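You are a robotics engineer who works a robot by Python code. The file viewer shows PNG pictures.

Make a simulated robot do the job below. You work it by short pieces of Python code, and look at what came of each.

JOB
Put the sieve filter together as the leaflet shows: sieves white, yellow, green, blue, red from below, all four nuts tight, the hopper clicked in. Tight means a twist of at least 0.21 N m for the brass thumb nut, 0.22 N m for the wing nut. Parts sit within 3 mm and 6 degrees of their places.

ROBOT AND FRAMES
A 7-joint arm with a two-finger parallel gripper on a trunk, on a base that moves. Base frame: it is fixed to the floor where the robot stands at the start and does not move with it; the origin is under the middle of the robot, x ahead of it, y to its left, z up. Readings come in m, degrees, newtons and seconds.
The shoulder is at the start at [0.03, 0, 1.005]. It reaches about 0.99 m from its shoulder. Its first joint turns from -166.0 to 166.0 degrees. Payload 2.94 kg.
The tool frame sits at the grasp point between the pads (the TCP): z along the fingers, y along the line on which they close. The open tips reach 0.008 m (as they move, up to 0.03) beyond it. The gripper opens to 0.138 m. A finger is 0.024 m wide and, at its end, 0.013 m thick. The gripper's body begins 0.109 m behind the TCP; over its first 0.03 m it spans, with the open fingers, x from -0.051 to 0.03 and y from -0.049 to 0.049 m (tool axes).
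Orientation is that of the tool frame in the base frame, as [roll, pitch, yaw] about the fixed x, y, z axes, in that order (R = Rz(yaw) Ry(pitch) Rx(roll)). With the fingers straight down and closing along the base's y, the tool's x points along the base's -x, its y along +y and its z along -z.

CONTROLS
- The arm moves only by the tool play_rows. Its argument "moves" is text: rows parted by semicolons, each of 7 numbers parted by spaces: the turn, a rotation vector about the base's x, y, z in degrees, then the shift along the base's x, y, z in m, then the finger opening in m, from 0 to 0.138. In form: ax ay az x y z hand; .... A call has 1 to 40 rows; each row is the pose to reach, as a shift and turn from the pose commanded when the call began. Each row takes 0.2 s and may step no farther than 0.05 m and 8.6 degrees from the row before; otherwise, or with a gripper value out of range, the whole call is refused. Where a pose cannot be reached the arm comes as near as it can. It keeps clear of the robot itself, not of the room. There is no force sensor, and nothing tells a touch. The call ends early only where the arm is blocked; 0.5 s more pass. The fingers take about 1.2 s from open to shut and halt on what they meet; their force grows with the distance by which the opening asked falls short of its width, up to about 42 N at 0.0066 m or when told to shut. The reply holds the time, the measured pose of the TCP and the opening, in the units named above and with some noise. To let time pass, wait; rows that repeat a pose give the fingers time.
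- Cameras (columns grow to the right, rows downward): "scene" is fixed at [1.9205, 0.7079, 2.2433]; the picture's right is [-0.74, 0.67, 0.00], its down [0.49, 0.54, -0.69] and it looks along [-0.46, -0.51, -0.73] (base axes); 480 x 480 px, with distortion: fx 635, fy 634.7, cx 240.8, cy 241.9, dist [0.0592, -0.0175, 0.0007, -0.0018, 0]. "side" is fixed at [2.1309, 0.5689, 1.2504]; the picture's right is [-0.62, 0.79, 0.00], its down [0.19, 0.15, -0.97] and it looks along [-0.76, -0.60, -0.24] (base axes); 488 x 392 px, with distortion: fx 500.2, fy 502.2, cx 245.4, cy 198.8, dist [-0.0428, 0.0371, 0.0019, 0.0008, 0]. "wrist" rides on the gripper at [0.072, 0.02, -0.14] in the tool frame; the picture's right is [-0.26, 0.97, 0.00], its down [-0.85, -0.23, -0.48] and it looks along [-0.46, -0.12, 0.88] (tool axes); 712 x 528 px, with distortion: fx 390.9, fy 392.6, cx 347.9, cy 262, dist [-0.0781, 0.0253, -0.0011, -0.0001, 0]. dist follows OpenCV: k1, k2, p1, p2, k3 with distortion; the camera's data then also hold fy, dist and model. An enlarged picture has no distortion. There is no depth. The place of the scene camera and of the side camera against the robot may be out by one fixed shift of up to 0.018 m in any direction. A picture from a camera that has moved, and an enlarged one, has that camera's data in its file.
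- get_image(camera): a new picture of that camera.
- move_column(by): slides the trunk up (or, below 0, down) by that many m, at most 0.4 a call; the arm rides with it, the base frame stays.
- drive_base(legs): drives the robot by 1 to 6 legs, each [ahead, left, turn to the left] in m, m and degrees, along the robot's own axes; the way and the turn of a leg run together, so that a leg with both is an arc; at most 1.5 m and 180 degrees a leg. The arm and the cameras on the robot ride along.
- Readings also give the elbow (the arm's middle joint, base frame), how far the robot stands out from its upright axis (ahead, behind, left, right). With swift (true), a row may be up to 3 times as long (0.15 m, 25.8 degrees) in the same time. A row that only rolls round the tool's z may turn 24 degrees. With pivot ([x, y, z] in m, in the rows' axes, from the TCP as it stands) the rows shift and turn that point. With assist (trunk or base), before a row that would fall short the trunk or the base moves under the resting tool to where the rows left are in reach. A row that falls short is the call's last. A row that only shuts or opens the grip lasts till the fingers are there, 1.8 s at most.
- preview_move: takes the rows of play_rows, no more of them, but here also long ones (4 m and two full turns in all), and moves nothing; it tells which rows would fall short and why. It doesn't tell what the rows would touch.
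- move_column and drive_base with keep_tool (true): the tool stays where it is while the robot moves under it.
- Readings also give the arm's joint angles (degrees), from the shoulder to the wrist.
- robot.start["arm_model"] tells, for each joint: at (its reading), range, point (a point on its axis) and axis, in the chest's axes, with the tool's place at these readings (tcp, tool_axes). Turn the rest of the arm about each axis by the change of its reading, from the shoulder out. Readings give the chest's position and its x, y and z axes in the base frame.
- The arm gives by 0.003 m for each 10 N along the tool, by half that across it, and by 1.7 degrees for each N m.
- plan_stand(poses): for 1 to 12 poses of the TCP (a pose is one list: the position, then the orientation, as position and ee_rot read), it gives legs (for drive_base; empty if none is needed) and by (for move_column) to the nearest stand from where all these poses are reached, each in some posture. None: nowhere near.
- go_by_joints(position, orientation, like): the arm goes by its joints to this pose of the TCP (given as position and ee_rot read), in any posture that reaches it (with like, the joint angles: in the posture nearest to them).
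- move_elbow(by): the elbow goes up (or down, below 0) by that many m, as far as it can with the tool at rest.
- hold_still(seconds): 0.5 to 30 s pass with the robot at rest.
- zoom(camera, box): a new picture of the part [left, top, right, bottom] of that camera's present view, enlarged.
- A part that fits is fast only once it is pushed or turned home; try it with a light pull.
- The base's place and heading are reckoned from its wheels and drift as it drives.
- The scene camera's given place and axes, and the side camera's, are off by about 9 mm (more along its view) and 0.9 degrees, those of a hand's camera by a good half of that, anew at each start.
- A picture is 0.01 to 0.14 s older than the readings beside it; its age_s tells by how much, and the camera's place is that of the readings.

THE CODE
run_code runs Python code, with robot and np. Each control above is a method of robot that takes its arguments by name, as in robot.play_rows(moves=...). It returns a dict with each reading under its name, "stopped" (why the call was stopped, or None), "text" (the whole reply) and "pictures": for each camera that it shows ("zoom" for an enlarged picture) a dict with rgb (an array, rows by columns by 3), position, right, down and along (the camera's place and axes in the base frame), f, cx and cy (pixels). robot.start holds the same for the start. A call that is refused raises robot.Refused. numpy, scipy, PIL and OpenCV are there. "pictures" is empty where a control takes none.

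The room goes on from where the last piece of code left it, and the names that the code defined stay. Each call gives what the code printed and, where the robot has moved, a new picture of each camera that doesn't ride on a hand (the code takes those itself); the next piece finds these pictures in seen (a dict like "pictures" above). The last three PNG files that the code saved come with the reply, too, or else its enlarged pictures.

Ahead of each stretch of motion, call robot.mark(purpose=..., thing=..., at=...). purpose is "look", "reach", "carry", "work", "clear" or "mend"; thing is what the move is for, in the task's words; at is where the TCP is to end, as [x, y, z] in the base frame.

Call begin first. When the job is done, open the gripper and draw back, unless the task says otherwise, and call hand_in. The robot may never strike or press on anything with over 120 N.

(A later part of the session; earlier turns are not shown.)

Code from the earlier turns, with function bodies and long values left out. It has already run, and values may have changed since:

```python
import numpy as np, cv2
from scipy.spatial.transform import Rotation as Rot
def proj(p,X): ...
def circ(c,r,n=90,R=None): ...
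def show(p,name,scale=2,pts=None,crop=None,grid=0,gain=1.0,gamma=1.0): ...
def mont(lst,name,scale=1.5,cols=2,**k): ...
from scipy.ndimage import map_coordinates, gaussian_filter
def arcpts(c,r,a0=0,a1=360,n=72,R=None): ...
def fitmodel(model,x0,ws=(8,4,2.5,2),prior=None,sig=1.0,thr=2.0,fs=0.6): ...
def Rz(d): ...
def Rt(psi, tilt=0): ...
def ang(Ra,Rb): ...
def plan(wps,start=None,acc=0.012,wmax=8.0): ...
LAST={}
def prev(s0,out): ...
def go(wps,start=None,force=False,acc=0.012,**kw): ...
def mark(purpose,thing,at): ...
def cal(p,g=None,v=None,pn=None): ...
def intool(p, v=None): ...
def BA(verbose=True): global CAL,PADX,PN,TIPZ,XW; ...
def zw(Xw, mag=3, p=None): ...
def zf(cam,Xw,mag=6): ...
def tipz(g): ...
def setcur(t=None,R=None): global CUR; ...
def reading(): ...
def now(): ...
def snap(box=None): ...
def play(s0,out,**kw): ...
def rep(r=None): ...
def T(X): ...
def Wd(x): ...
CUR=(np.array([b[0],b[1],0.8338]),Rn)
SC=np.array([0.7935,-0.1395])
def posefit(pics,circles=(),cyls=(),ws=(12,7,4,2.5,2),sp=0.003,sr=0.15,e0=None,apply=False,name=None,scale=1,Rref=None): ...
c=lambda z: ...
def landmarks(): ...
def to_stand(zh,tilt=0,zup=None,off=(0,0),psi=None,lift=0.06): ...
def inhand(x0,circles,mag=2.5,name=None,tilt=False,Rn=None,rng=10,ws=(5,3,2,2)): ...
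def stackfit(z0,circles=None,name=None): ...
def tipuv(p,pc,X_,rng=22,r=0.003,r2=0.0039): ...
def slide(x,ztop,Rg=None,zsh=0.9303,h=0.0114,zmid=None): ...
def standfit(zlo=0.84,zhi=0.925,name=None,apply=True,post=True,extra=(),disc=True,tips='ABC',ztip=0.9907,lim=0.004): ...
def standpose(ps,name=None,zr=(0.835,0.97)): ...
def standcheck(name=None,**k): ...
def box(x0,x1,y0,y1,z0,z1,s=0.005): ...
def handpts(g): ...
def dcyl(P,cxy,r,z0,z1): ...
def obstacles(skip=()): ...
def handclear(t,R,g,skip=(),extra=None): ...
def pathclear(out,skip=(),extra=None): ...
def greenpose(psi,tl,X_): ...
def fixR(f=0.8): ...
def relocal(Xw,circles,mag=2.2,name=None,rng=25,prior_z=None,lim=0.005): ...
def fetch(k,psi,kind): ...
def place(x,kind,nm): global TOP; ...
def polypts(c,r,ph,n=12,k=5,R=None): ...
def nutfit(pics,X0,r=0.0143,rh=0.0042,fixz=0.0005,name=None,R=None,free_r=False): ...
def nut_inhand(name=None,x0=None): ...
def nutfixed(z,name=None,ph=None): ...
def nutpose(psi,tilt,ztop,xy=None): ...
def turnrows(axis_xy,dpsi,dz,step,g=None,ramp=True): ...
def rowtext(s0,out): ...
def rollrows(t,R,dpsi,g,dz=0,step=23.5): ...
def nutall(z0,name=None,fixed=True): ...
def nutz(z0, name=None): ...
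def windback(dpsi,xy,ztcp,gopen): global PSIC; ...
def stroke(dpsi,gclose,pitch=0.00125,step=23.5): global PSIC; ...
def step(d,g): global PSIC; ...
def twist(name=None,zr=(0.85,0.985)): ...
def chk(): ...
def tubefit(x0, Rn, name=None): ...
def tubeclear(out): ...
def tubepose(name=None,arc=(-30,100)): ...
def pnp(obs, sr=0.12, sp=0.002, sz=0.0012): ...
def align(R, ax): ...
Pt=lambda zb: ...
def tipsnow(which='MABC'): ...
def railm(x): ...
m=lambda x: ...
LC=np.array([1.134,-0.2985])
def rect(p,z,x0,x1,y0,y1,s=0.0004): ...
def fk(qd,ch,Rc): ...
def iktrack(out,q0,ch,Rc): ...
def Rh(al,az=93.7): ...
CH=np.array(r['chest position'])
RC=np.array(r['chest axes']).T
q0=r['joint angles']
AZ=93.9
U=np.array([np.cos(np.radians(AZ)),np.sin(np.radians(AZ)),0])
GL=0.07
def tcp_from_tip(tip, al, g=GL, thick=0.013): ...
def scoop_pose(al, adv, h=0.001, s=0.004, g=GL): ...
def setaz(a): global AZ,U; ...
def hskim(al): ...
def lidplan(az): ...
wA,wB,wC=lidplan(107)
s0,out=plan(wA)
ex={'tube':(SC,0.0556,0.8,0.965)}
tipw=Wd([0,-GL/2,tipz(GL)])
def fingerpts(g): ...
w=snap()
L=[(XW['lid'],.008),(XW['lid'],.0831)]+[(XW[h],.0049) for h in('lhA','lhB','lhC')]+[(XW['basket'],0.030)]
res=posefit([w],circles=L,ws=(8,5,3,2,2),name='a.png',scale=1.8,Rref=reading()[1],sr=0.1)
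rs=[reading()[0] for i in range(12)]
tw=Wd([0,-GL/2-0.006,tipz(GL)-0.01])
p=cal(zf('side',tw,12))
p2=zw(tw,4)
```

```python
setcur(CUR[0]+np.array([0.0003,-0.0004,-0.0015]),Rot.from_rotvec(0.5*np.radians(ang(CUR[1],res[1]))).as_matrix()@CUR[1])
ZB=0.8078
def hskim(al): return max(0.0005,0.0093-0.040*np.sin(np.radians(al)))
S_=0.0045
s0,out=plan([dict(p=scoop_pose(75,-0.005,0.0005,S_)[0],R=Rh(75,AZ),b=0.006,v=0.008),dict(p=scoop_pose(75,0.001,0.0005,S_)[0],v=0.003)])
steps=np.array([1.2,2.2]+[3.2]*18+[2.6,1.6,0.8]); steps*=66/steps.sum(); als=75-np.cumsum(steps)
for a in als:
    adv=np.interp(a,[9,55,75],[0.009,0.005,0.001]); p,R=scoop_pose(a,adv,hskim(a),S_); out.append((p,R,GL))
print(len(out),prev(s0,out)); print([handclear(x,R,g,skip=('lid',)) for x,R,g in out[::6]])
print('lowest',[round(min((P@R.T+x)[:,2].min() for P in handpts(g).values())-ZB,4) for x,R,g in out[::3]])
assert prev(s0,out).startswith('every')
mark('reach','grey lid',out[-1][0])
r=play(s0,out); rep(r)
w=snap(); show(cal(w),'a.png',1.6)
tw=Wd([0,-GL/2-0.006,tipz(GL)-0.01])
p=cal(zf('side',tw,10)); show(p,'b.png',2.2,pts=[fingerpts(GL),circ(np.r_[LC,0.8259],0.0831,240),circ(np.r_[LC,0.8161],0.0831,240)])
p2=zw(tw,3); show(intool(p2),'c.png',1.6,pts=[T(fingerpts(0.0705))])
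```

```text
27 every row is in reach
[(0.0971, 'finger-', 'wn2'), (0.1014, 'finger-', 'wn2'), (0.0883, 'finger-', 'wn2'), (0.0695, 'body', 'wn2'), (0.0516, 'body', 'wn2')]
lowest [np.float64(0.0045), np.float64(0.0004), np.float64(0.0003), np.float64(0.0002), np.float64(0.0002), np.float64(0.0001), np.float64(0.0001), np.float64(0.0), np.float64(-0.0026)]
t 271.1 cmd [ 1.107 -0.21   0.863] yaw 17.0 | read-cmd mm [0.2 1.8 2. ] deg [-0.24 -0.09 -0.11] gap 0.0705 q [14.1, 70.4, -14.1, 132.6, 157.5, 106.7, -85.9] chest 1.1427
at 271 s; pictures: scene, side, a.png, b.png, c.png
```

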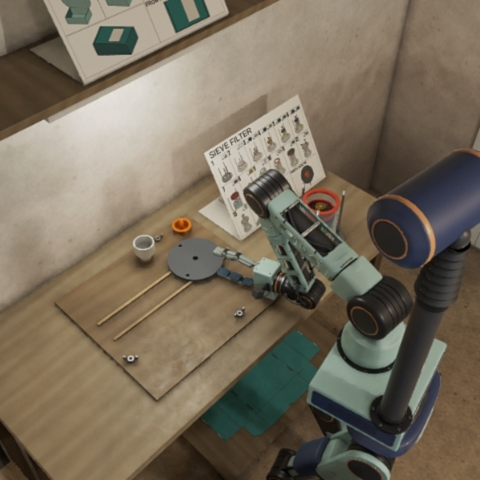

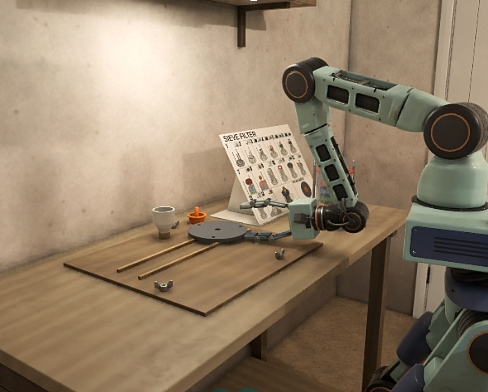

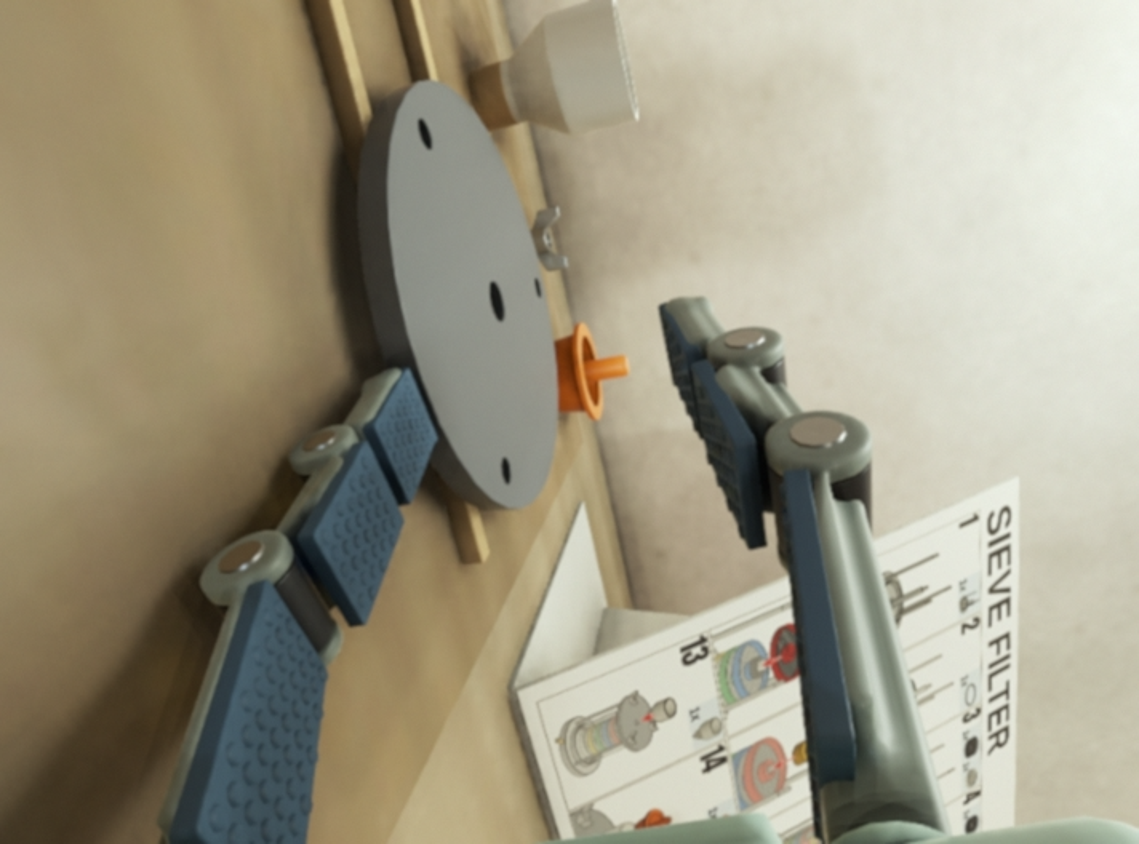

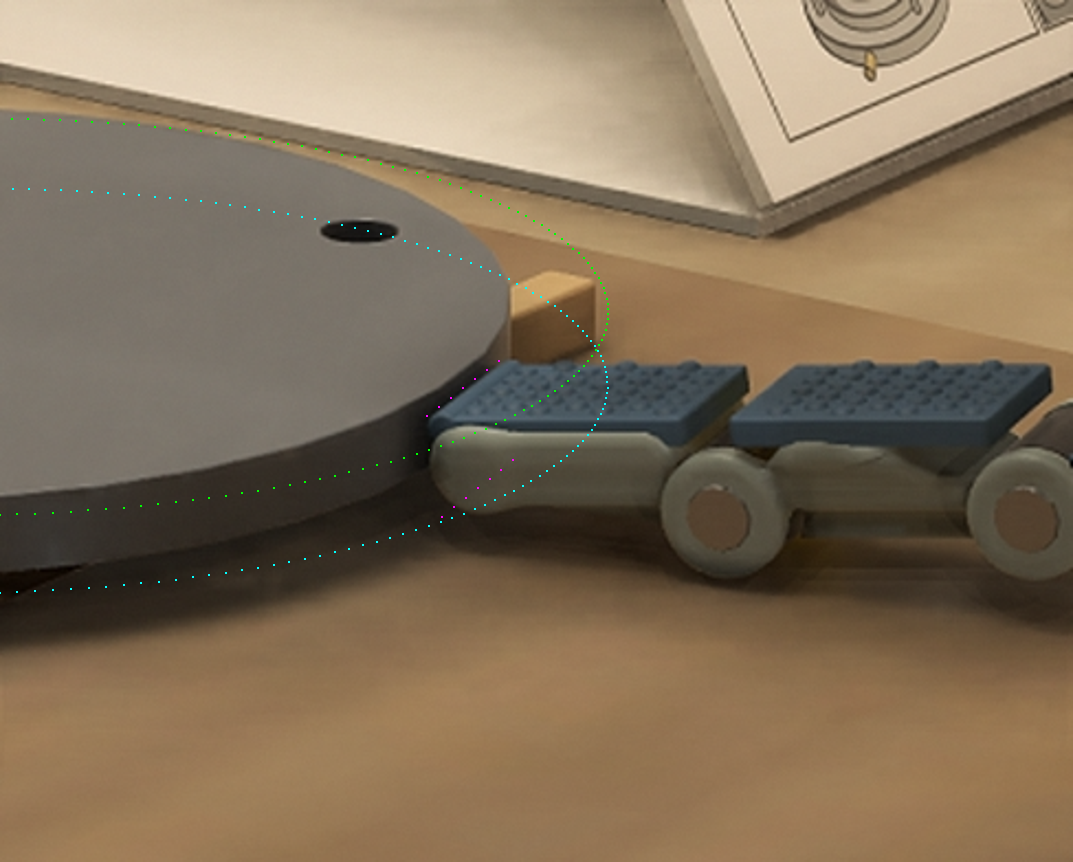

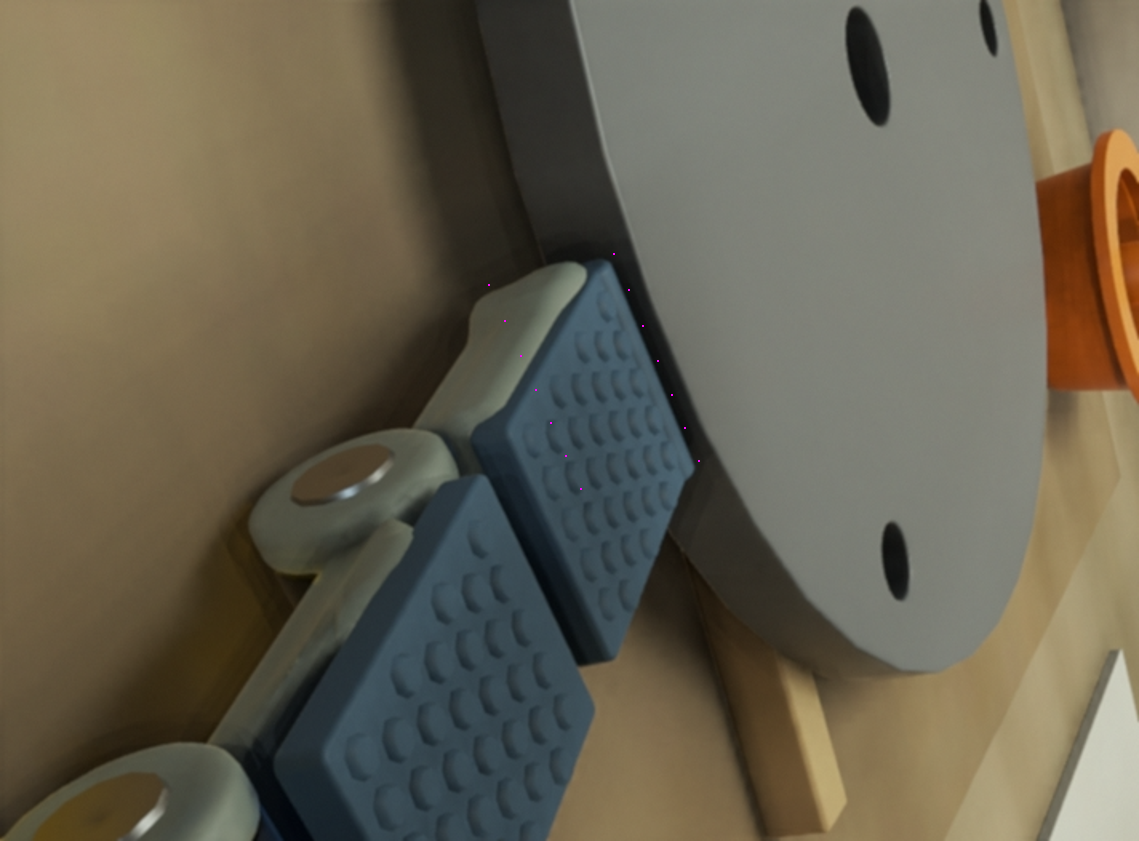

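```python
src='''
def lidpts(x,az0=93.7):
    R=Rot.from_rotvec([x[3],x[4],0]).as_matrix()@Rz(np.degrees(x[5])); c=np.array(x[:3])
    H=[c+R@np.array([np.cos(np.radians(az0+a)),np.sin(np.radians(az0+a)),0])*0.0695 for a in (180,60,-60)]
    return c,R,H
def lidfit(x0,pics,name=None,ws=(8,5,3,2,2),rng=0,scale=1.5,holes=True):
    def m(x):
        c,R,H=lidpts(x); out=[]
        for p in pics:
            d=(np.array(p['position'])-c)@R; a=np.degrees(np.arctan2(d[1],d[0])); ha=np.degrees(np.arccos(min(1,0.0831/np.hypot(d[0],d[1]))))-4
            out.append((p,*arcpts(c,0.0831,n=120,R=R)))
            out.append((p,*arcpts(c-R[:,2]*0.0099,0.0831,p.setdefault('_a',a)-p.setdefault('_h',ha),p['_a']+p['_h'],n=50,R=R)))
            out.append((p,*arcpts(c,0.008,n=30,R=R),{'ws':0.7}))
            for h in H: out.append((p,*arcpts(h,0.0049,n=24,R=R),{'ws':0.7}))
        return out
    x,i=fitmodel(m,x0,ws); c,R,H=lidpts(x)
    print('lid c',np.round(c,4).tolist(),'tilt deg',np.round(np.degrees(x[3:5]),2),'yaw',round(np.degrees(x[5]),2),'n',i['n'],'inl %.2f'%i['inl'])
    if name:
        its=m(x); mont([show(p,None,scale,pts=[it[1] for it in its if it[0] is p]) for p in pics],name,cols=2)
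    return x
'''
open('lib12.py','a').write(src); exec(src)
x0=np.r_[np.r_[LC,0.8259]-U*0.0135,0,0,0]
pics=[cal(zf('scene',x0[:3],6)),cal(zf('side',x0[:3],6))]
xl=lidfit(x0,pics,'a.png',ws=(10,6,4,3,2))
print('moved',(xl[:2]-LC)*1e3,(xl[:2]-LC)@U[:2]*1e3)
ci,Ri,Hi=lidpts(xl)
w=snap(); res=posefit([w],circles=[(ci,0.0831),(ci,0.008),(ci-[0,0,0.0099],0.0831,60,120)]+[(h,0.0049) for h in Hi]+[(XW['basket'],0.030),(XW['hop'],0.0303)],ws=(6,4,3,2),name='b.png',scale=1.7,Rref=reading()[1],sr=0.1)
```

```text
lid c [1.138, -0.3115, 0.8259] tilt deg [-0.08  0.06] yaw -1.64 n 476 inl 0.97
moved [  3.955 -12.983] -13.571581791922013
posefit mm [-0.09  0.3   0.52] deg [-0.4  -0.17 -0.24] n 423 inl 0.90
at 271 s; pictures: a.png, b.png
```

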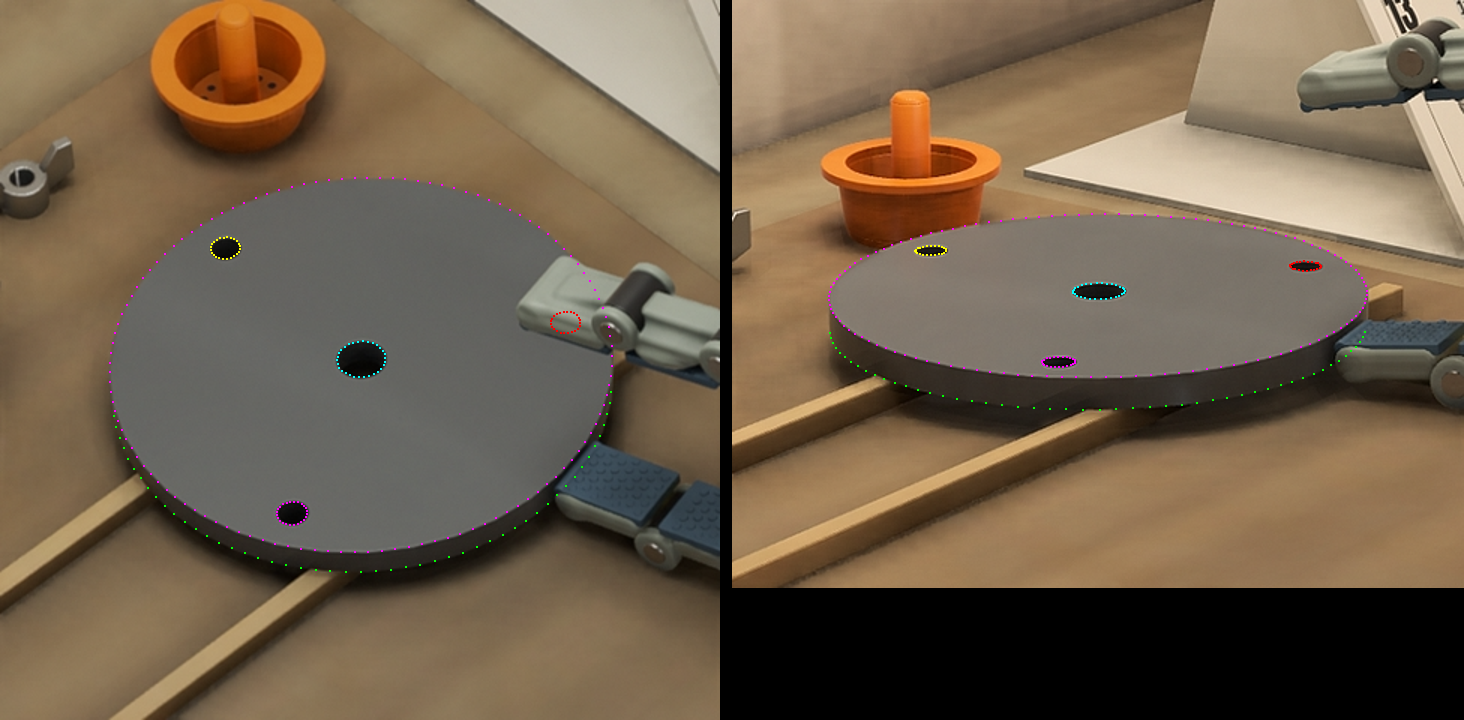

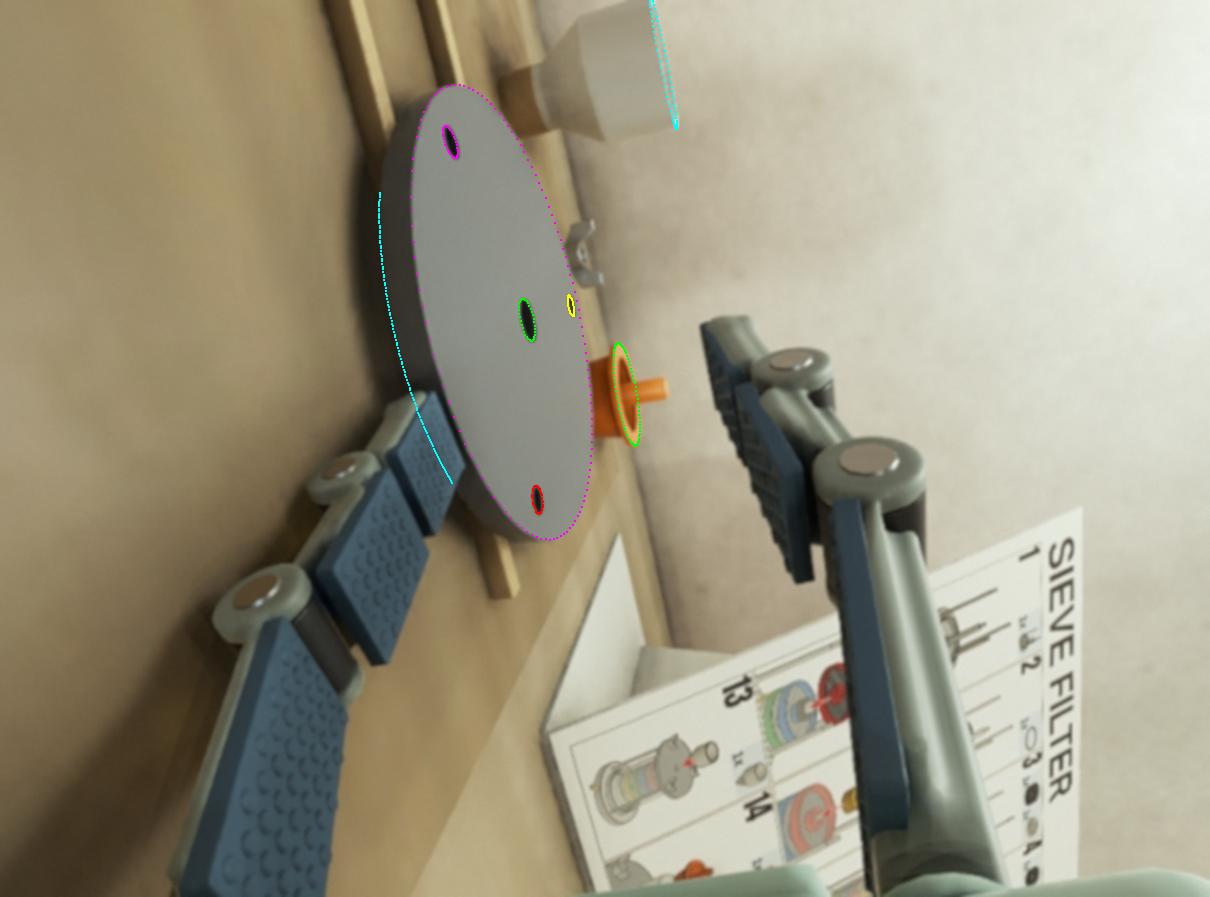

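```python
setcur(CUR[0]+[0,0.0001,0.0004],Rot.from_rotvec(0.6*np.radians(ang(CUR[1],res[1]))).as_matrix()@CUR[1])
NR=np.array([-np.sin(np.radians(4)),np.cos(np.radians(4)),0]); TR=np.array([NR[1],-NR[0],0])
lat=lambda X:(np.array(X)[:2]-LC)@NR[:2]
padtip=lambda:Wd([0,-LAST['r']['finger_gap']/2,tipz(GL)])
print('lid lat',lat(xl),'gap pad-rim',(padtip()[:2]-xl[:2])@U[:2]-0.0831,'tip z',padtip()[2]-ZB)
e0=(padtip()[:2]-xl[:2])@U[:2]
setaz(99); AL=16; R1=Rh(AL,AZ)
def tcp_from_pad(P,R,g=GL): return np.array(P)-R@np.array([0,-g/2,tipz(g)])
def padfor(cxy,back=0):
    P=np.r_[cxy[:2],0]+U*(e0+back)+R1[:,0]*0.008; P[2]=ZB+0.0132; return P
c0=xl[:3].copy(); c1=c0-NR*(lat(c0)+0.0373)
t,R=now()
wps=[dict(p=t+U*0.005+[0,0,0.002],b=0.005,v=0.012),dict(p=tcp_from_pad(padfor(c0,0.004),R1),R=R1,b=0.004,v=0.012),dict(p=tcp_from_pad(padfor(c1),R1),v=0.006)]
s0,out=plan(wps,acc=0.006); print(len(out),prev(s0,out))
# whole sequence preview
pin=wps[-1]['p']-NR*0.005; pdr=pin+NR*0.098-TR*0.03
s1,o1=plan(wps+[dict(p=pin),dict(p=pdr+[0,0,0.004],R=Rh(AL,103))]); print(prev(s1,o1))
print(np.round(iktrack(o1,LAST['r']['joint angles'],CH,RC)[::3,:8],1))
print([handclear(x,R,g,skip=('lid',)) for x,R,g in o1[::3]])
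print([round(np.linalg.norm((x+R@[0,-GL/2,tipz(GL)])[:2]-c0[:2]),4) for x,R,g in out])
```

```text
lid lat -0.013226897054241118 gap pad-rim 8.633726718737522e-05 tip z 0.01613686128081171
10 every row is in reach
every row is in reach
[[  13.9   69.7  -13.6  133.6  158.5  106.4  -86.1    0.1]
 [  29.    63.6    8.9  138.1  164.    92.2 -103.7    6. ]
 [  33.4   63.7   13.5  135.7  164.    88.2 -107.4    0.9]
 [  35.8   63.8   13.6  136.3  161.4   87.8 -108.4    0. ]
 [  39.8   65.6    5.1  144.4  148.2   96.8 -110.1    0. ]]
[(0.0476, 'body', 'wn2'), (0.0213, 'body', 'wn2'), (0.0246, 'body', 'wn2'), (0.0288, 'body', 'wn2'), (0.0523, 'finger-', 'wn2')]
[np.float64(0.0873), np.float64(0.0875), np.float64(0.0872), np.float64(0.0873), np.float64(0.0867), np.float64(0.0813), np.float64(0.0754), np.float64(0.0696), np.float64(0.0637), np.float64(0.0595)]
at 271 s; pictures: scene, side
```

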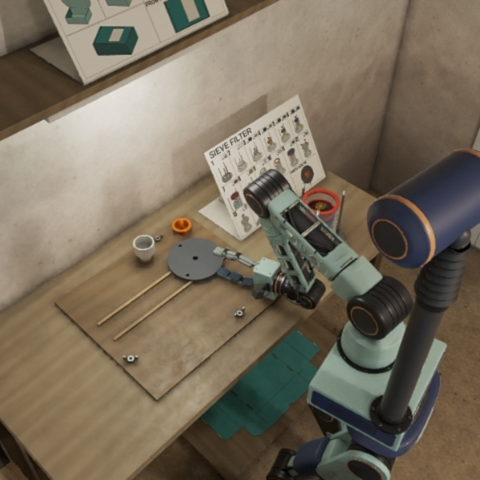

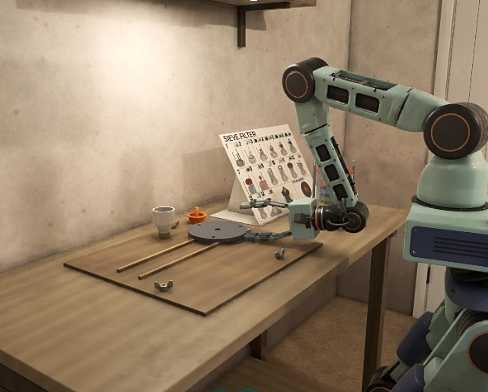

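```python
setaz(100); R1=Rh(AL,AZ)
c1=c0-NR*(lat(c0)+0.0355)
wps=[dict(p=t+U*0.005+[0,0,0.002],b=0.005,v=0.008),dict(p=tcp_from_pad(padfor(c0,0.004),R1),R=R1,b=0.004,v=0.006),dict(p=tcp_from_pad(padfor(c1),R1),v=0.006)]
mark('mend','grey lid',wps[-1]['p'])
go(wps,acc=0.006)
def lidlook(x0,ws=(10,6,4,3,2),mag=10):
    pics=[cal(zf('scene',x0[:3],6)),cal(zf('side',x0[:3],6))]
    x=lidfit(x0,pics,'a.png',ws=ws); print('lat mm %.2f long %.2f'%(lat(x)*1e3,(x[:2]-LC)@TR[:2]*1e3))
    g=LAST['r']['finger_gap']; tw=Wd([0,-g/2-0.003,tipz(g)-0.003])
    p=cal(zf('side',tw,mag)); show(p,'b.png',2,pts=[fingerpts(g)])
    p2=zw(tw,3); show(intool(p2),'c.png',1.4)
    return x
xl=lidlook(np.r_[c1,xl[3:]])
```

```text
t 273.6 cmd [ 1.13  -0.233  0.862] yaw 10.0 | read-cmd mm [1.3 4.  2. ] deg [-0.02 -0.17  0.1 ] gap 0.0705 q [29.8, 62.4, 9.6, 134.9, 163.6, 87.5, -103.2] chest 1.1437
lid c [1.1425, -0.3324, 0.8261] tilt deg [-0.04  0.05] yaw 0.17 n 471 inl 0.98
lat mm -34.40 long 6.11
at 274 s; pictures: scene, side, a.png, b.png, c.png
```

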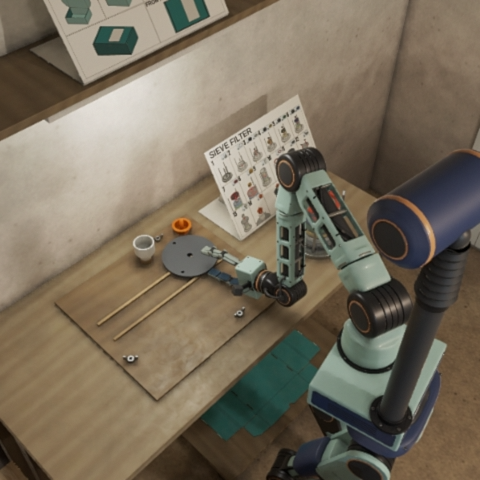

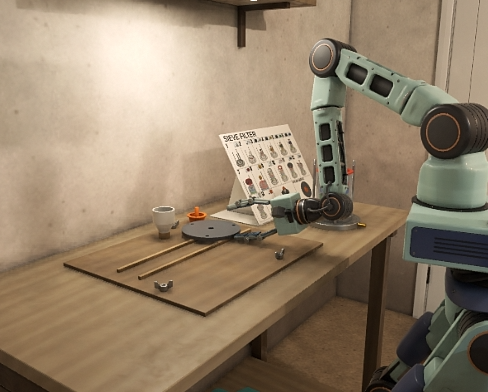

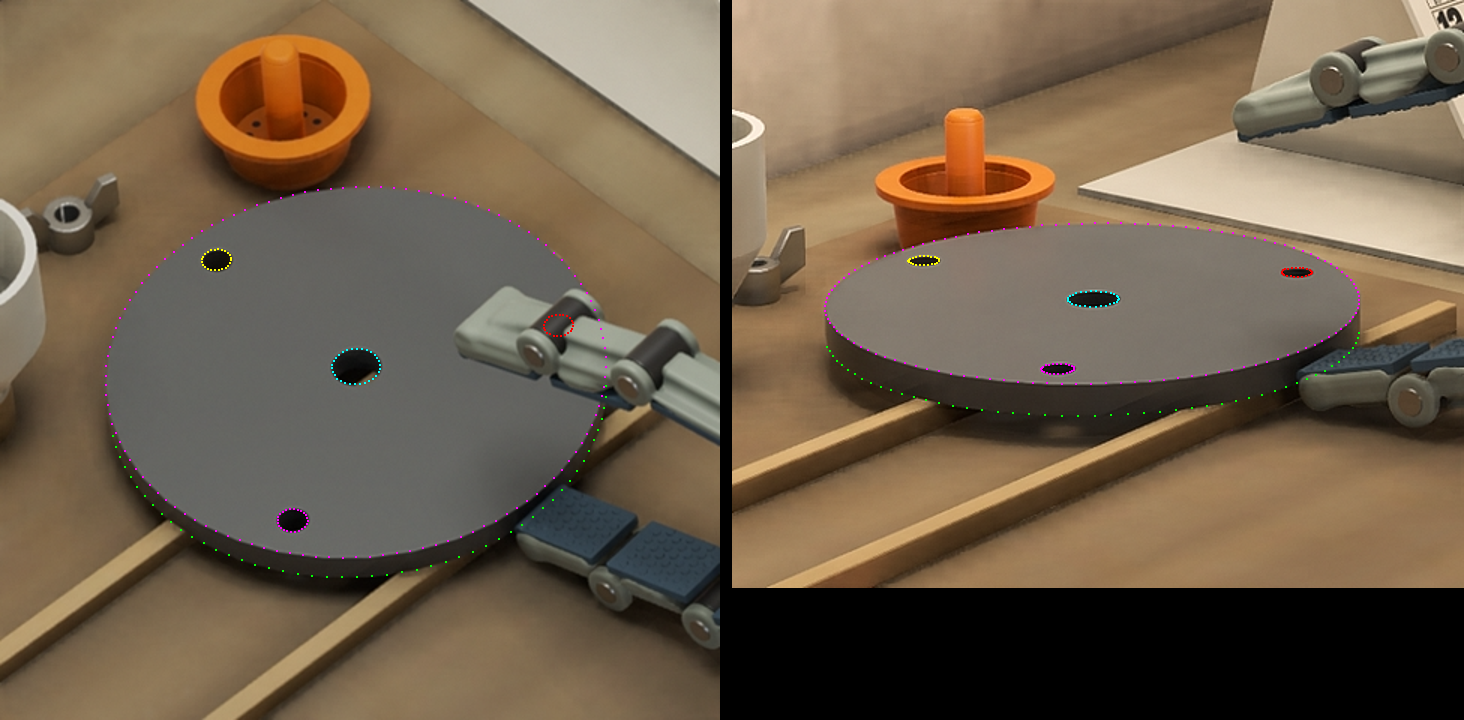

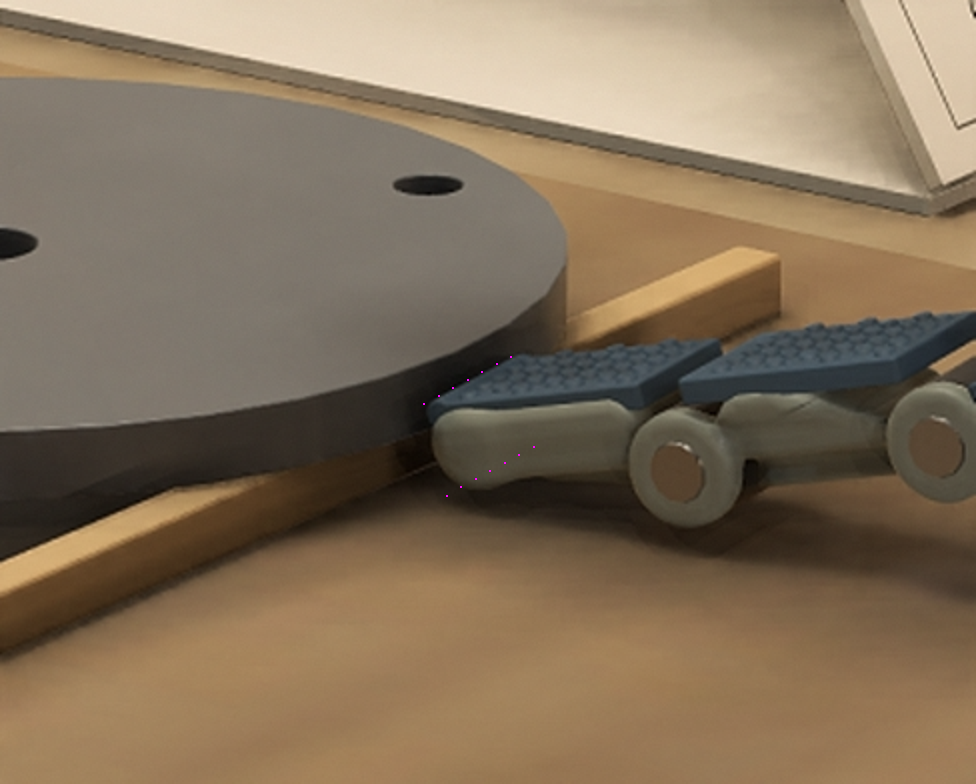

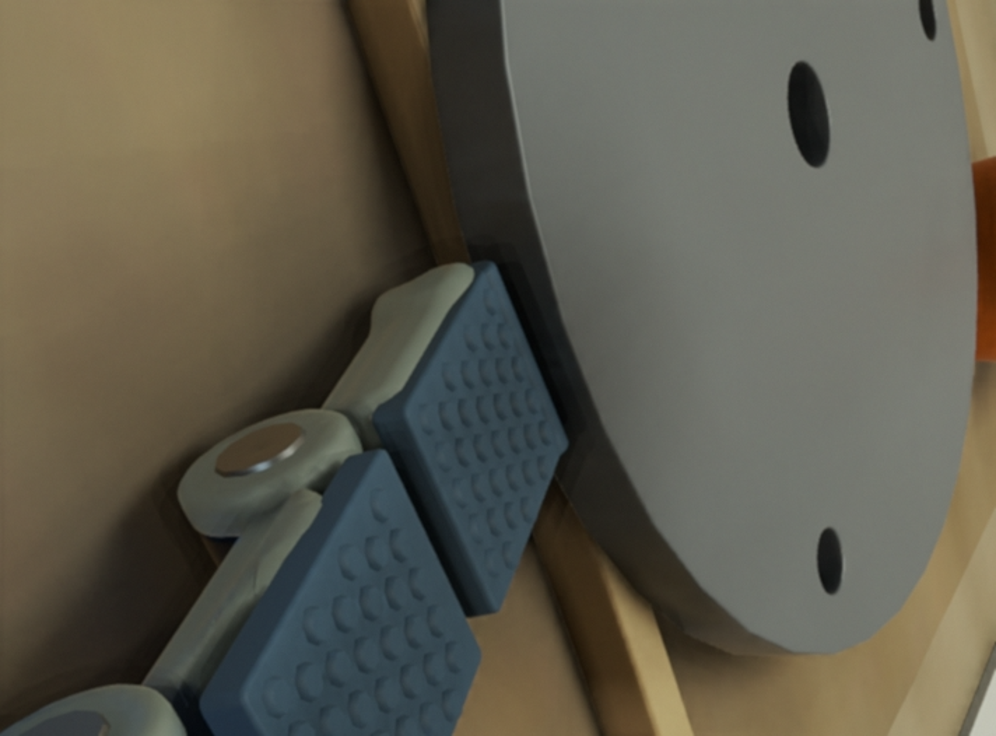

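```python
def railprof(p,s0_,s1_,l0,l1,z=0.8160):
    la=np.arange(l0,l1,0.0002); im=p['rgb'].astype(float).mean(2); prof=[]
    for l in la:
        P=np.array([np.r_[LC+TR[:2]*s+NR[:2]*l,z] for s in np.linspace(s0_,s1_,30)]); uv=proj(p,P)
        prof.append(map_coordinates(im,[uv[:,1],uv[:,0]],order=1).mean())
    d=gaussian_filter(np.gradient(prof),1.5); return round(la[np.argmax(d)]*1e3,1),round(la[np.argmin(d)]*1e3,1)
for s_ in (0.10,0.2,0.3):
    p=cal(zf('scene',np.r_[LC+TR[:2]*(s_+.01),0.816],6)); print(s_,railprof(p,s_,s_+.02,-0.042,-0.025),railprof(p,s_,s_+.02,0.028,0.045))
t,R=now()
go([dict(p=t-NR*0.0027,v=0.002)],acc=0.006)
xl=lidlook(np.r_[xl[:3]-NR*0.0027,np.radians(5.5)*TR[:2],xl[5]],ws=(14,10,6,4,3,2))
```

```text
0.1 (np.float64(-36.2), np.float64(-28.4)) (np.float64(34.2), np.float64(42.0))
0.2 (np.float64(-36.4), np.float64(-28.6)) (np.float64(34.0), np.float64(41.8))
0.3 (np.float64(-37.0), np.float64(-29.2)) (np.float64(33.6), np.float64(41.2))
t 274.3 cmd [ 1.13  -0.236  0.862] yaw 10.0 | read-cmd mm [0.  1.7 2.2] deg [-0.09 -0.29  0.07] gap 0.0705 q [29.8, 62.3, 9.5, 134.4, 163.6, 87.0, -103.0] chest 1.1438
lid c [1.1429, -0.3352, 0.826] tilt deg [0.09 0.04] yaw 0.85 n 478 inl 0.98
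lat mm -37.23 long 6.34
at 274 s; pictures: scene, side, a.png, b.png, c.png
```

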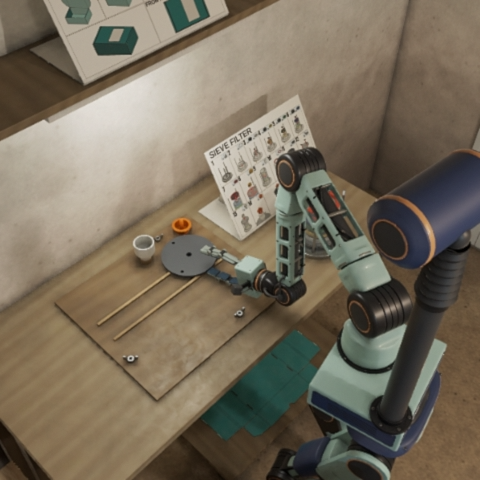

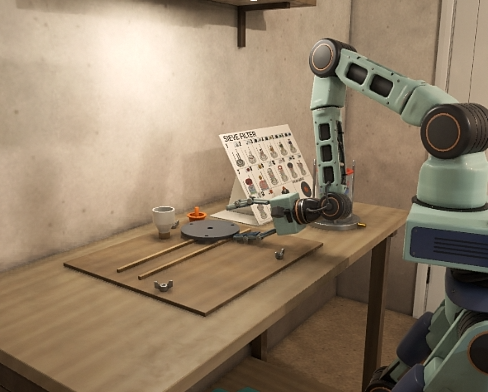

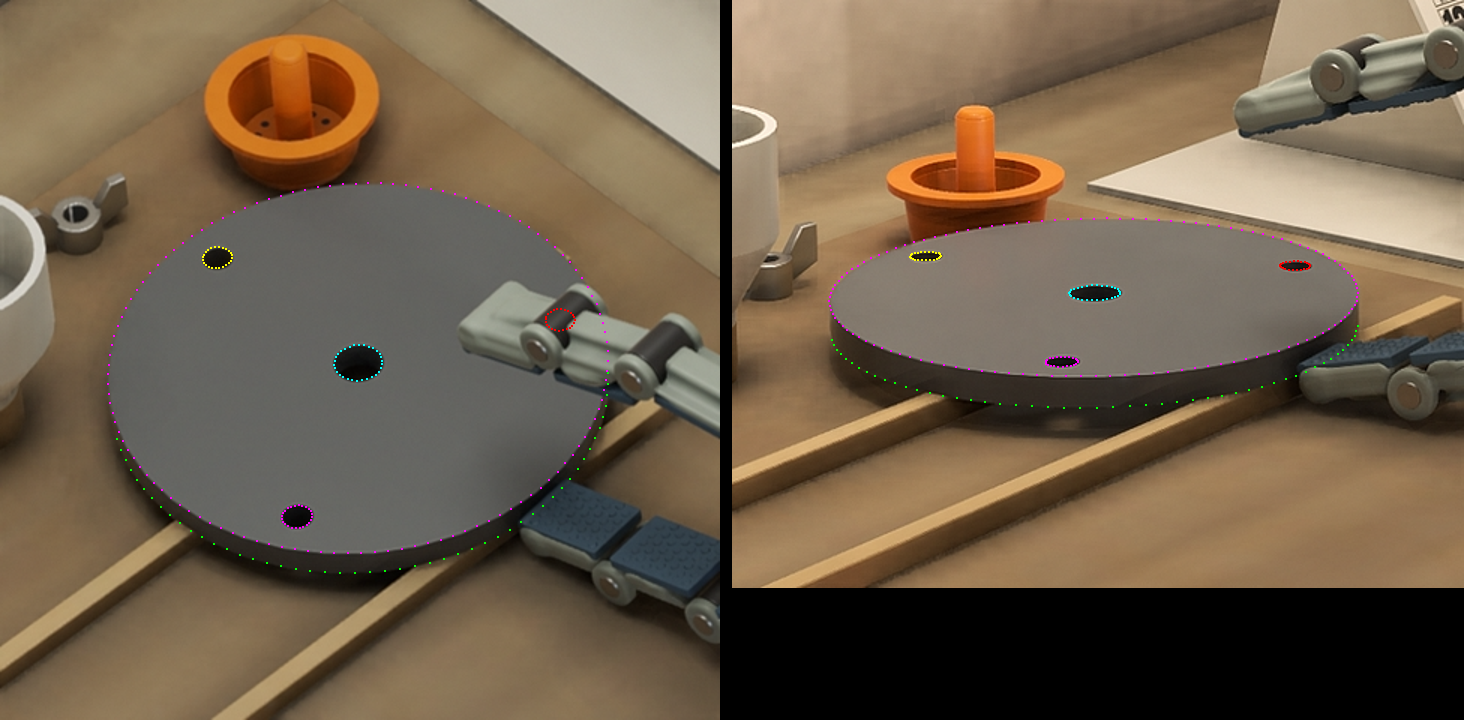

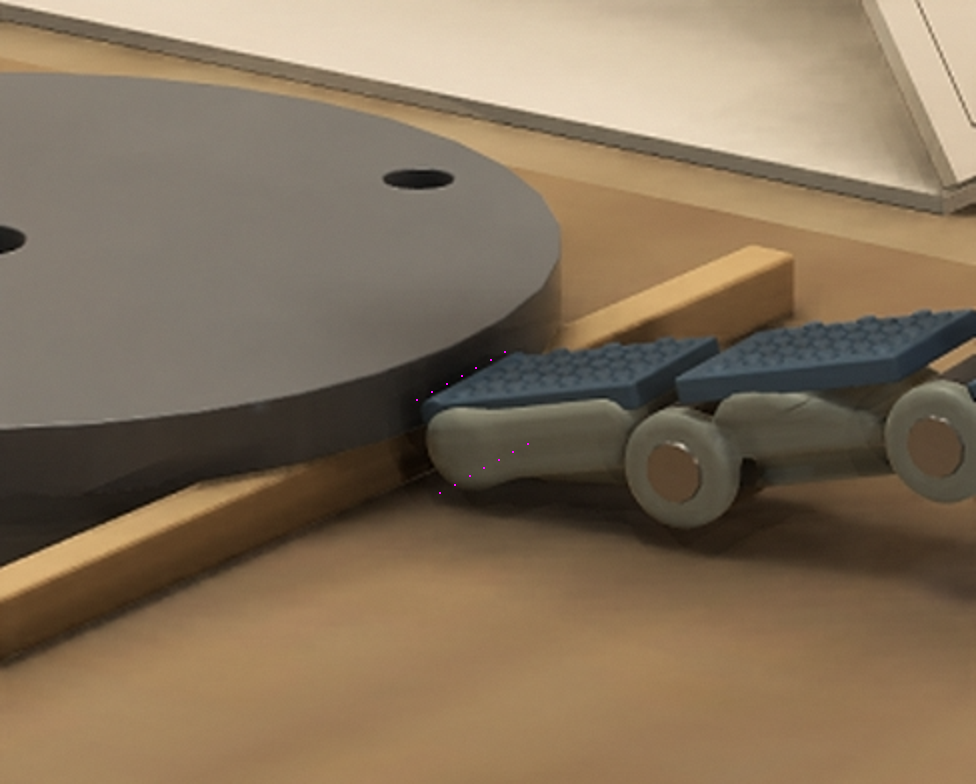

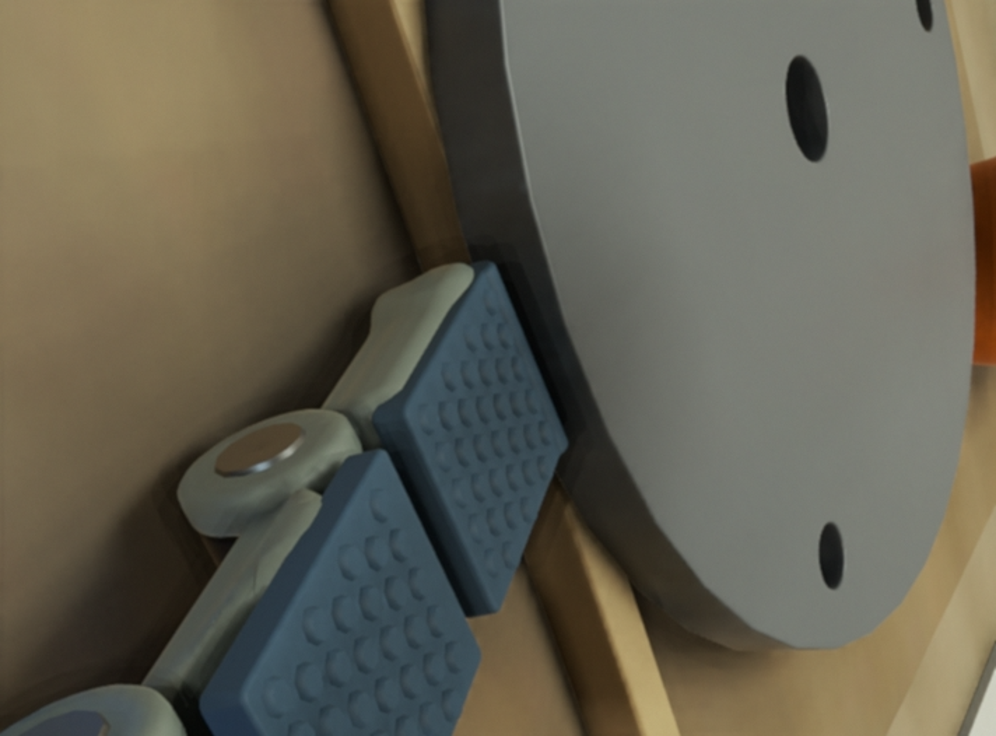

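```python
t,R=now()
go([dict(p=t+NR*0.0013,v=0.002)],acc=0.006)
xl=lidlook(np.r_[xl[:3],np.radians(5.5)*TR[:2],xl[5]],ws=(14,10,6,4,3,2))
```

```text
t 274.7 cmd [ 1.13  -0.234  0.862] yaw 10.0 | read-cmd mm [0.2 0.6 2.8] deg [-0.11 -0.26  0.06] gap 0.0705 q [29.8, 62.3, 9.5, 134.5, 163.6, 87.2, -103.0] chest 1.1438
lid c [1.1432, -0.3363, 0.826] tilt deg [5.85 0.42] yaw 0.88 n 473 inl 0.98
lat mm -38.36 long 6.55
at 275 s; pictures: scene, side, a.png, b.png, c.png
```

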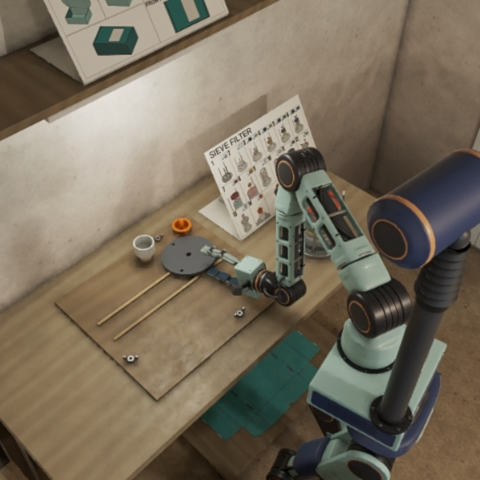

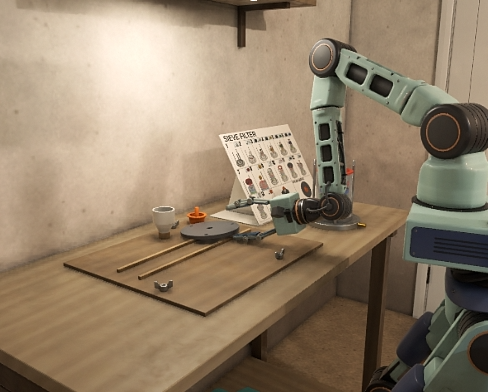

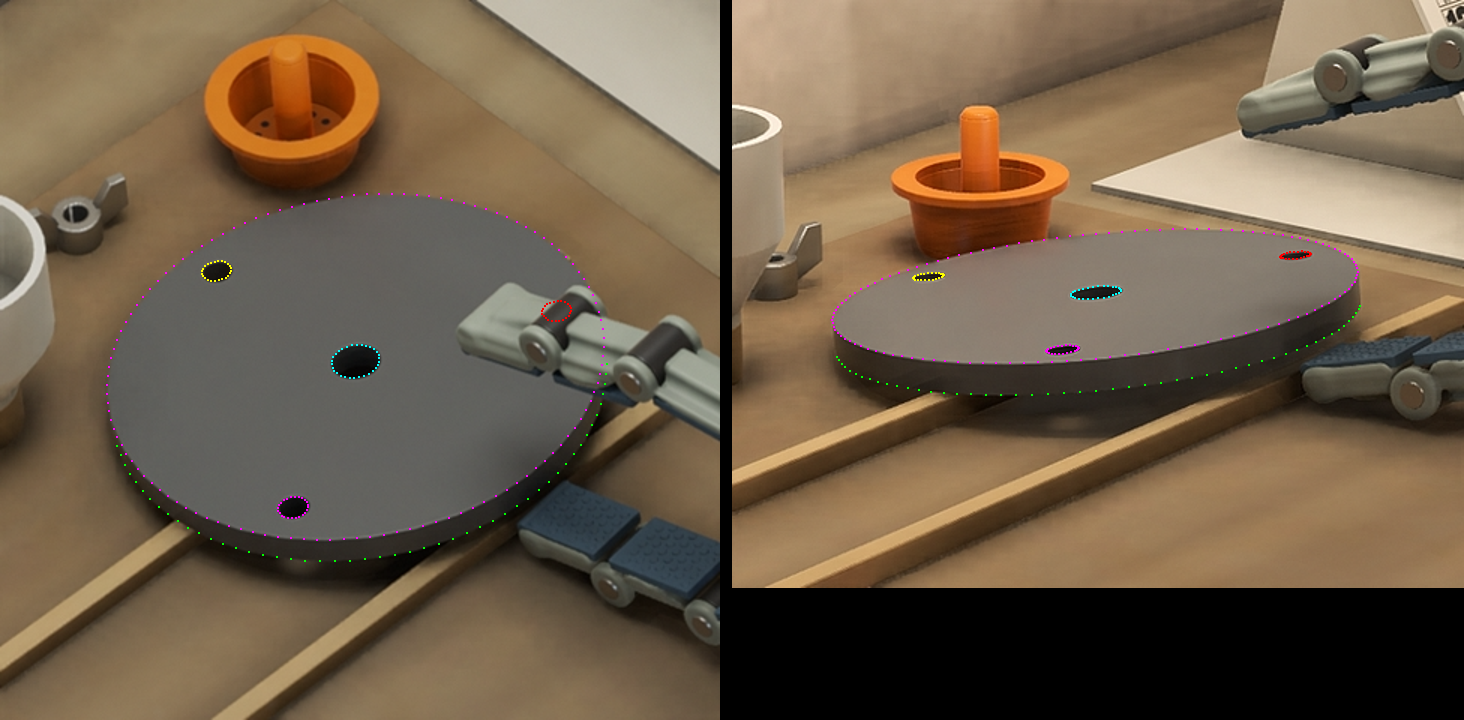

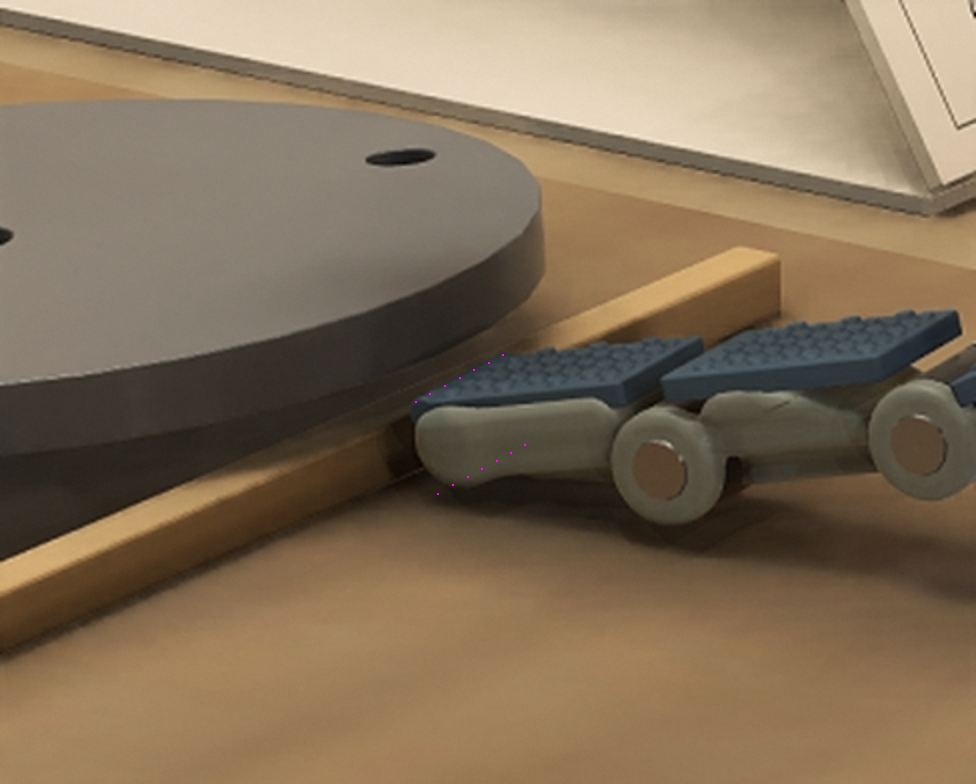

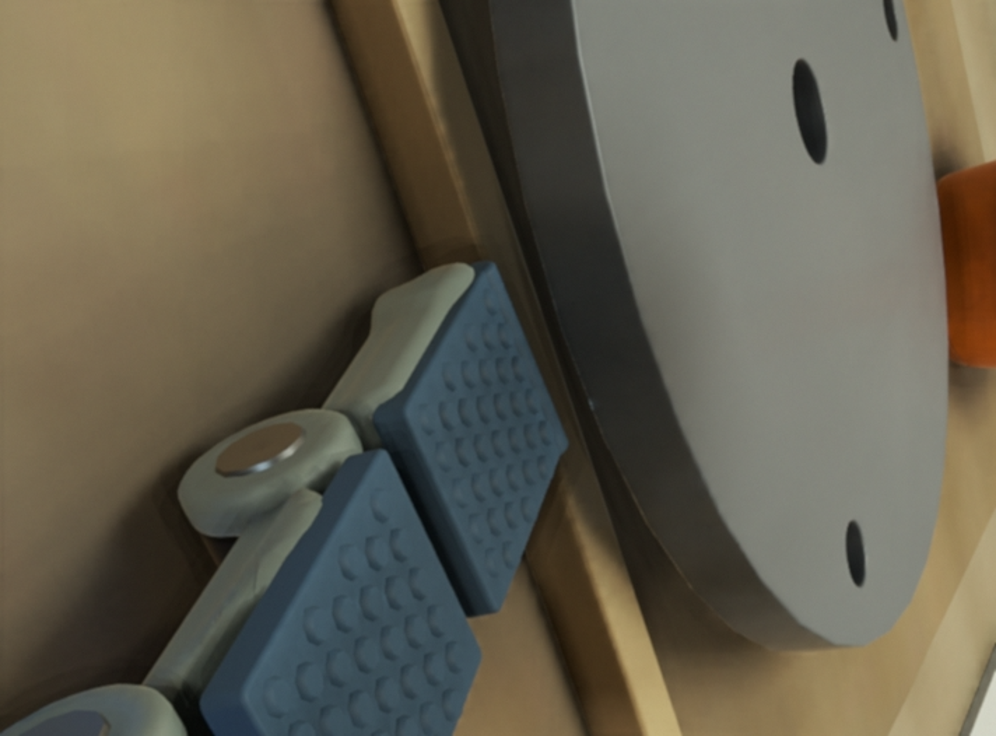

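```python
t,R=now()
p1=t-NR*0.0072+[0,0,0.0018]
s0,out=plan([dict(p=t-NR*0.004+[0,0,0.0008],v=0.004,b=0.002),dict(p=p1,v=0.003)],acc=0.006)
out.append((p1,R,GL))
for g,a in ((0.058,0.0002),(0.045,0.0008),(0.033,0.0016),(0.023,0.0024),(0.015,0.003),(0.0075,0.003),(0.0075,0.003)):
    out.append((p1-NR*a,R,g))
print(prev(s0,out)); mark('reach','grey lid',out[-1][0])
r=play(s0,out); rep(r)
c_=xl[:3]+[0,0,0.014]-NR*0.008
xl=lidlook(np.r_[c_,np.radians(15.5)*TR[:2],xl[5]],ws=(14,10,6,4,3,2))
```

```text
every row is in reach
t 278.5 cmd [ 1.131 -0.245  0.864] yaw 10.0 | read-cmd mm [-0.3  0.4  1.9] deg [ 0.14 -0.04  0.1 ] gap 0.0099 q [29.5, 61.5, 9.7, 133.3, 164.3, 85.0, -102.7] chest 1.1438
lid c [1.1449, -0.3482, 0.8395] tilt deg [15.64  2.8 ] yaw 0.93 n 460 inl 0.97
lat mm -50.31 long 7.42
at 279 s; pictures: scene, side, a.png, b.png, c.png
```

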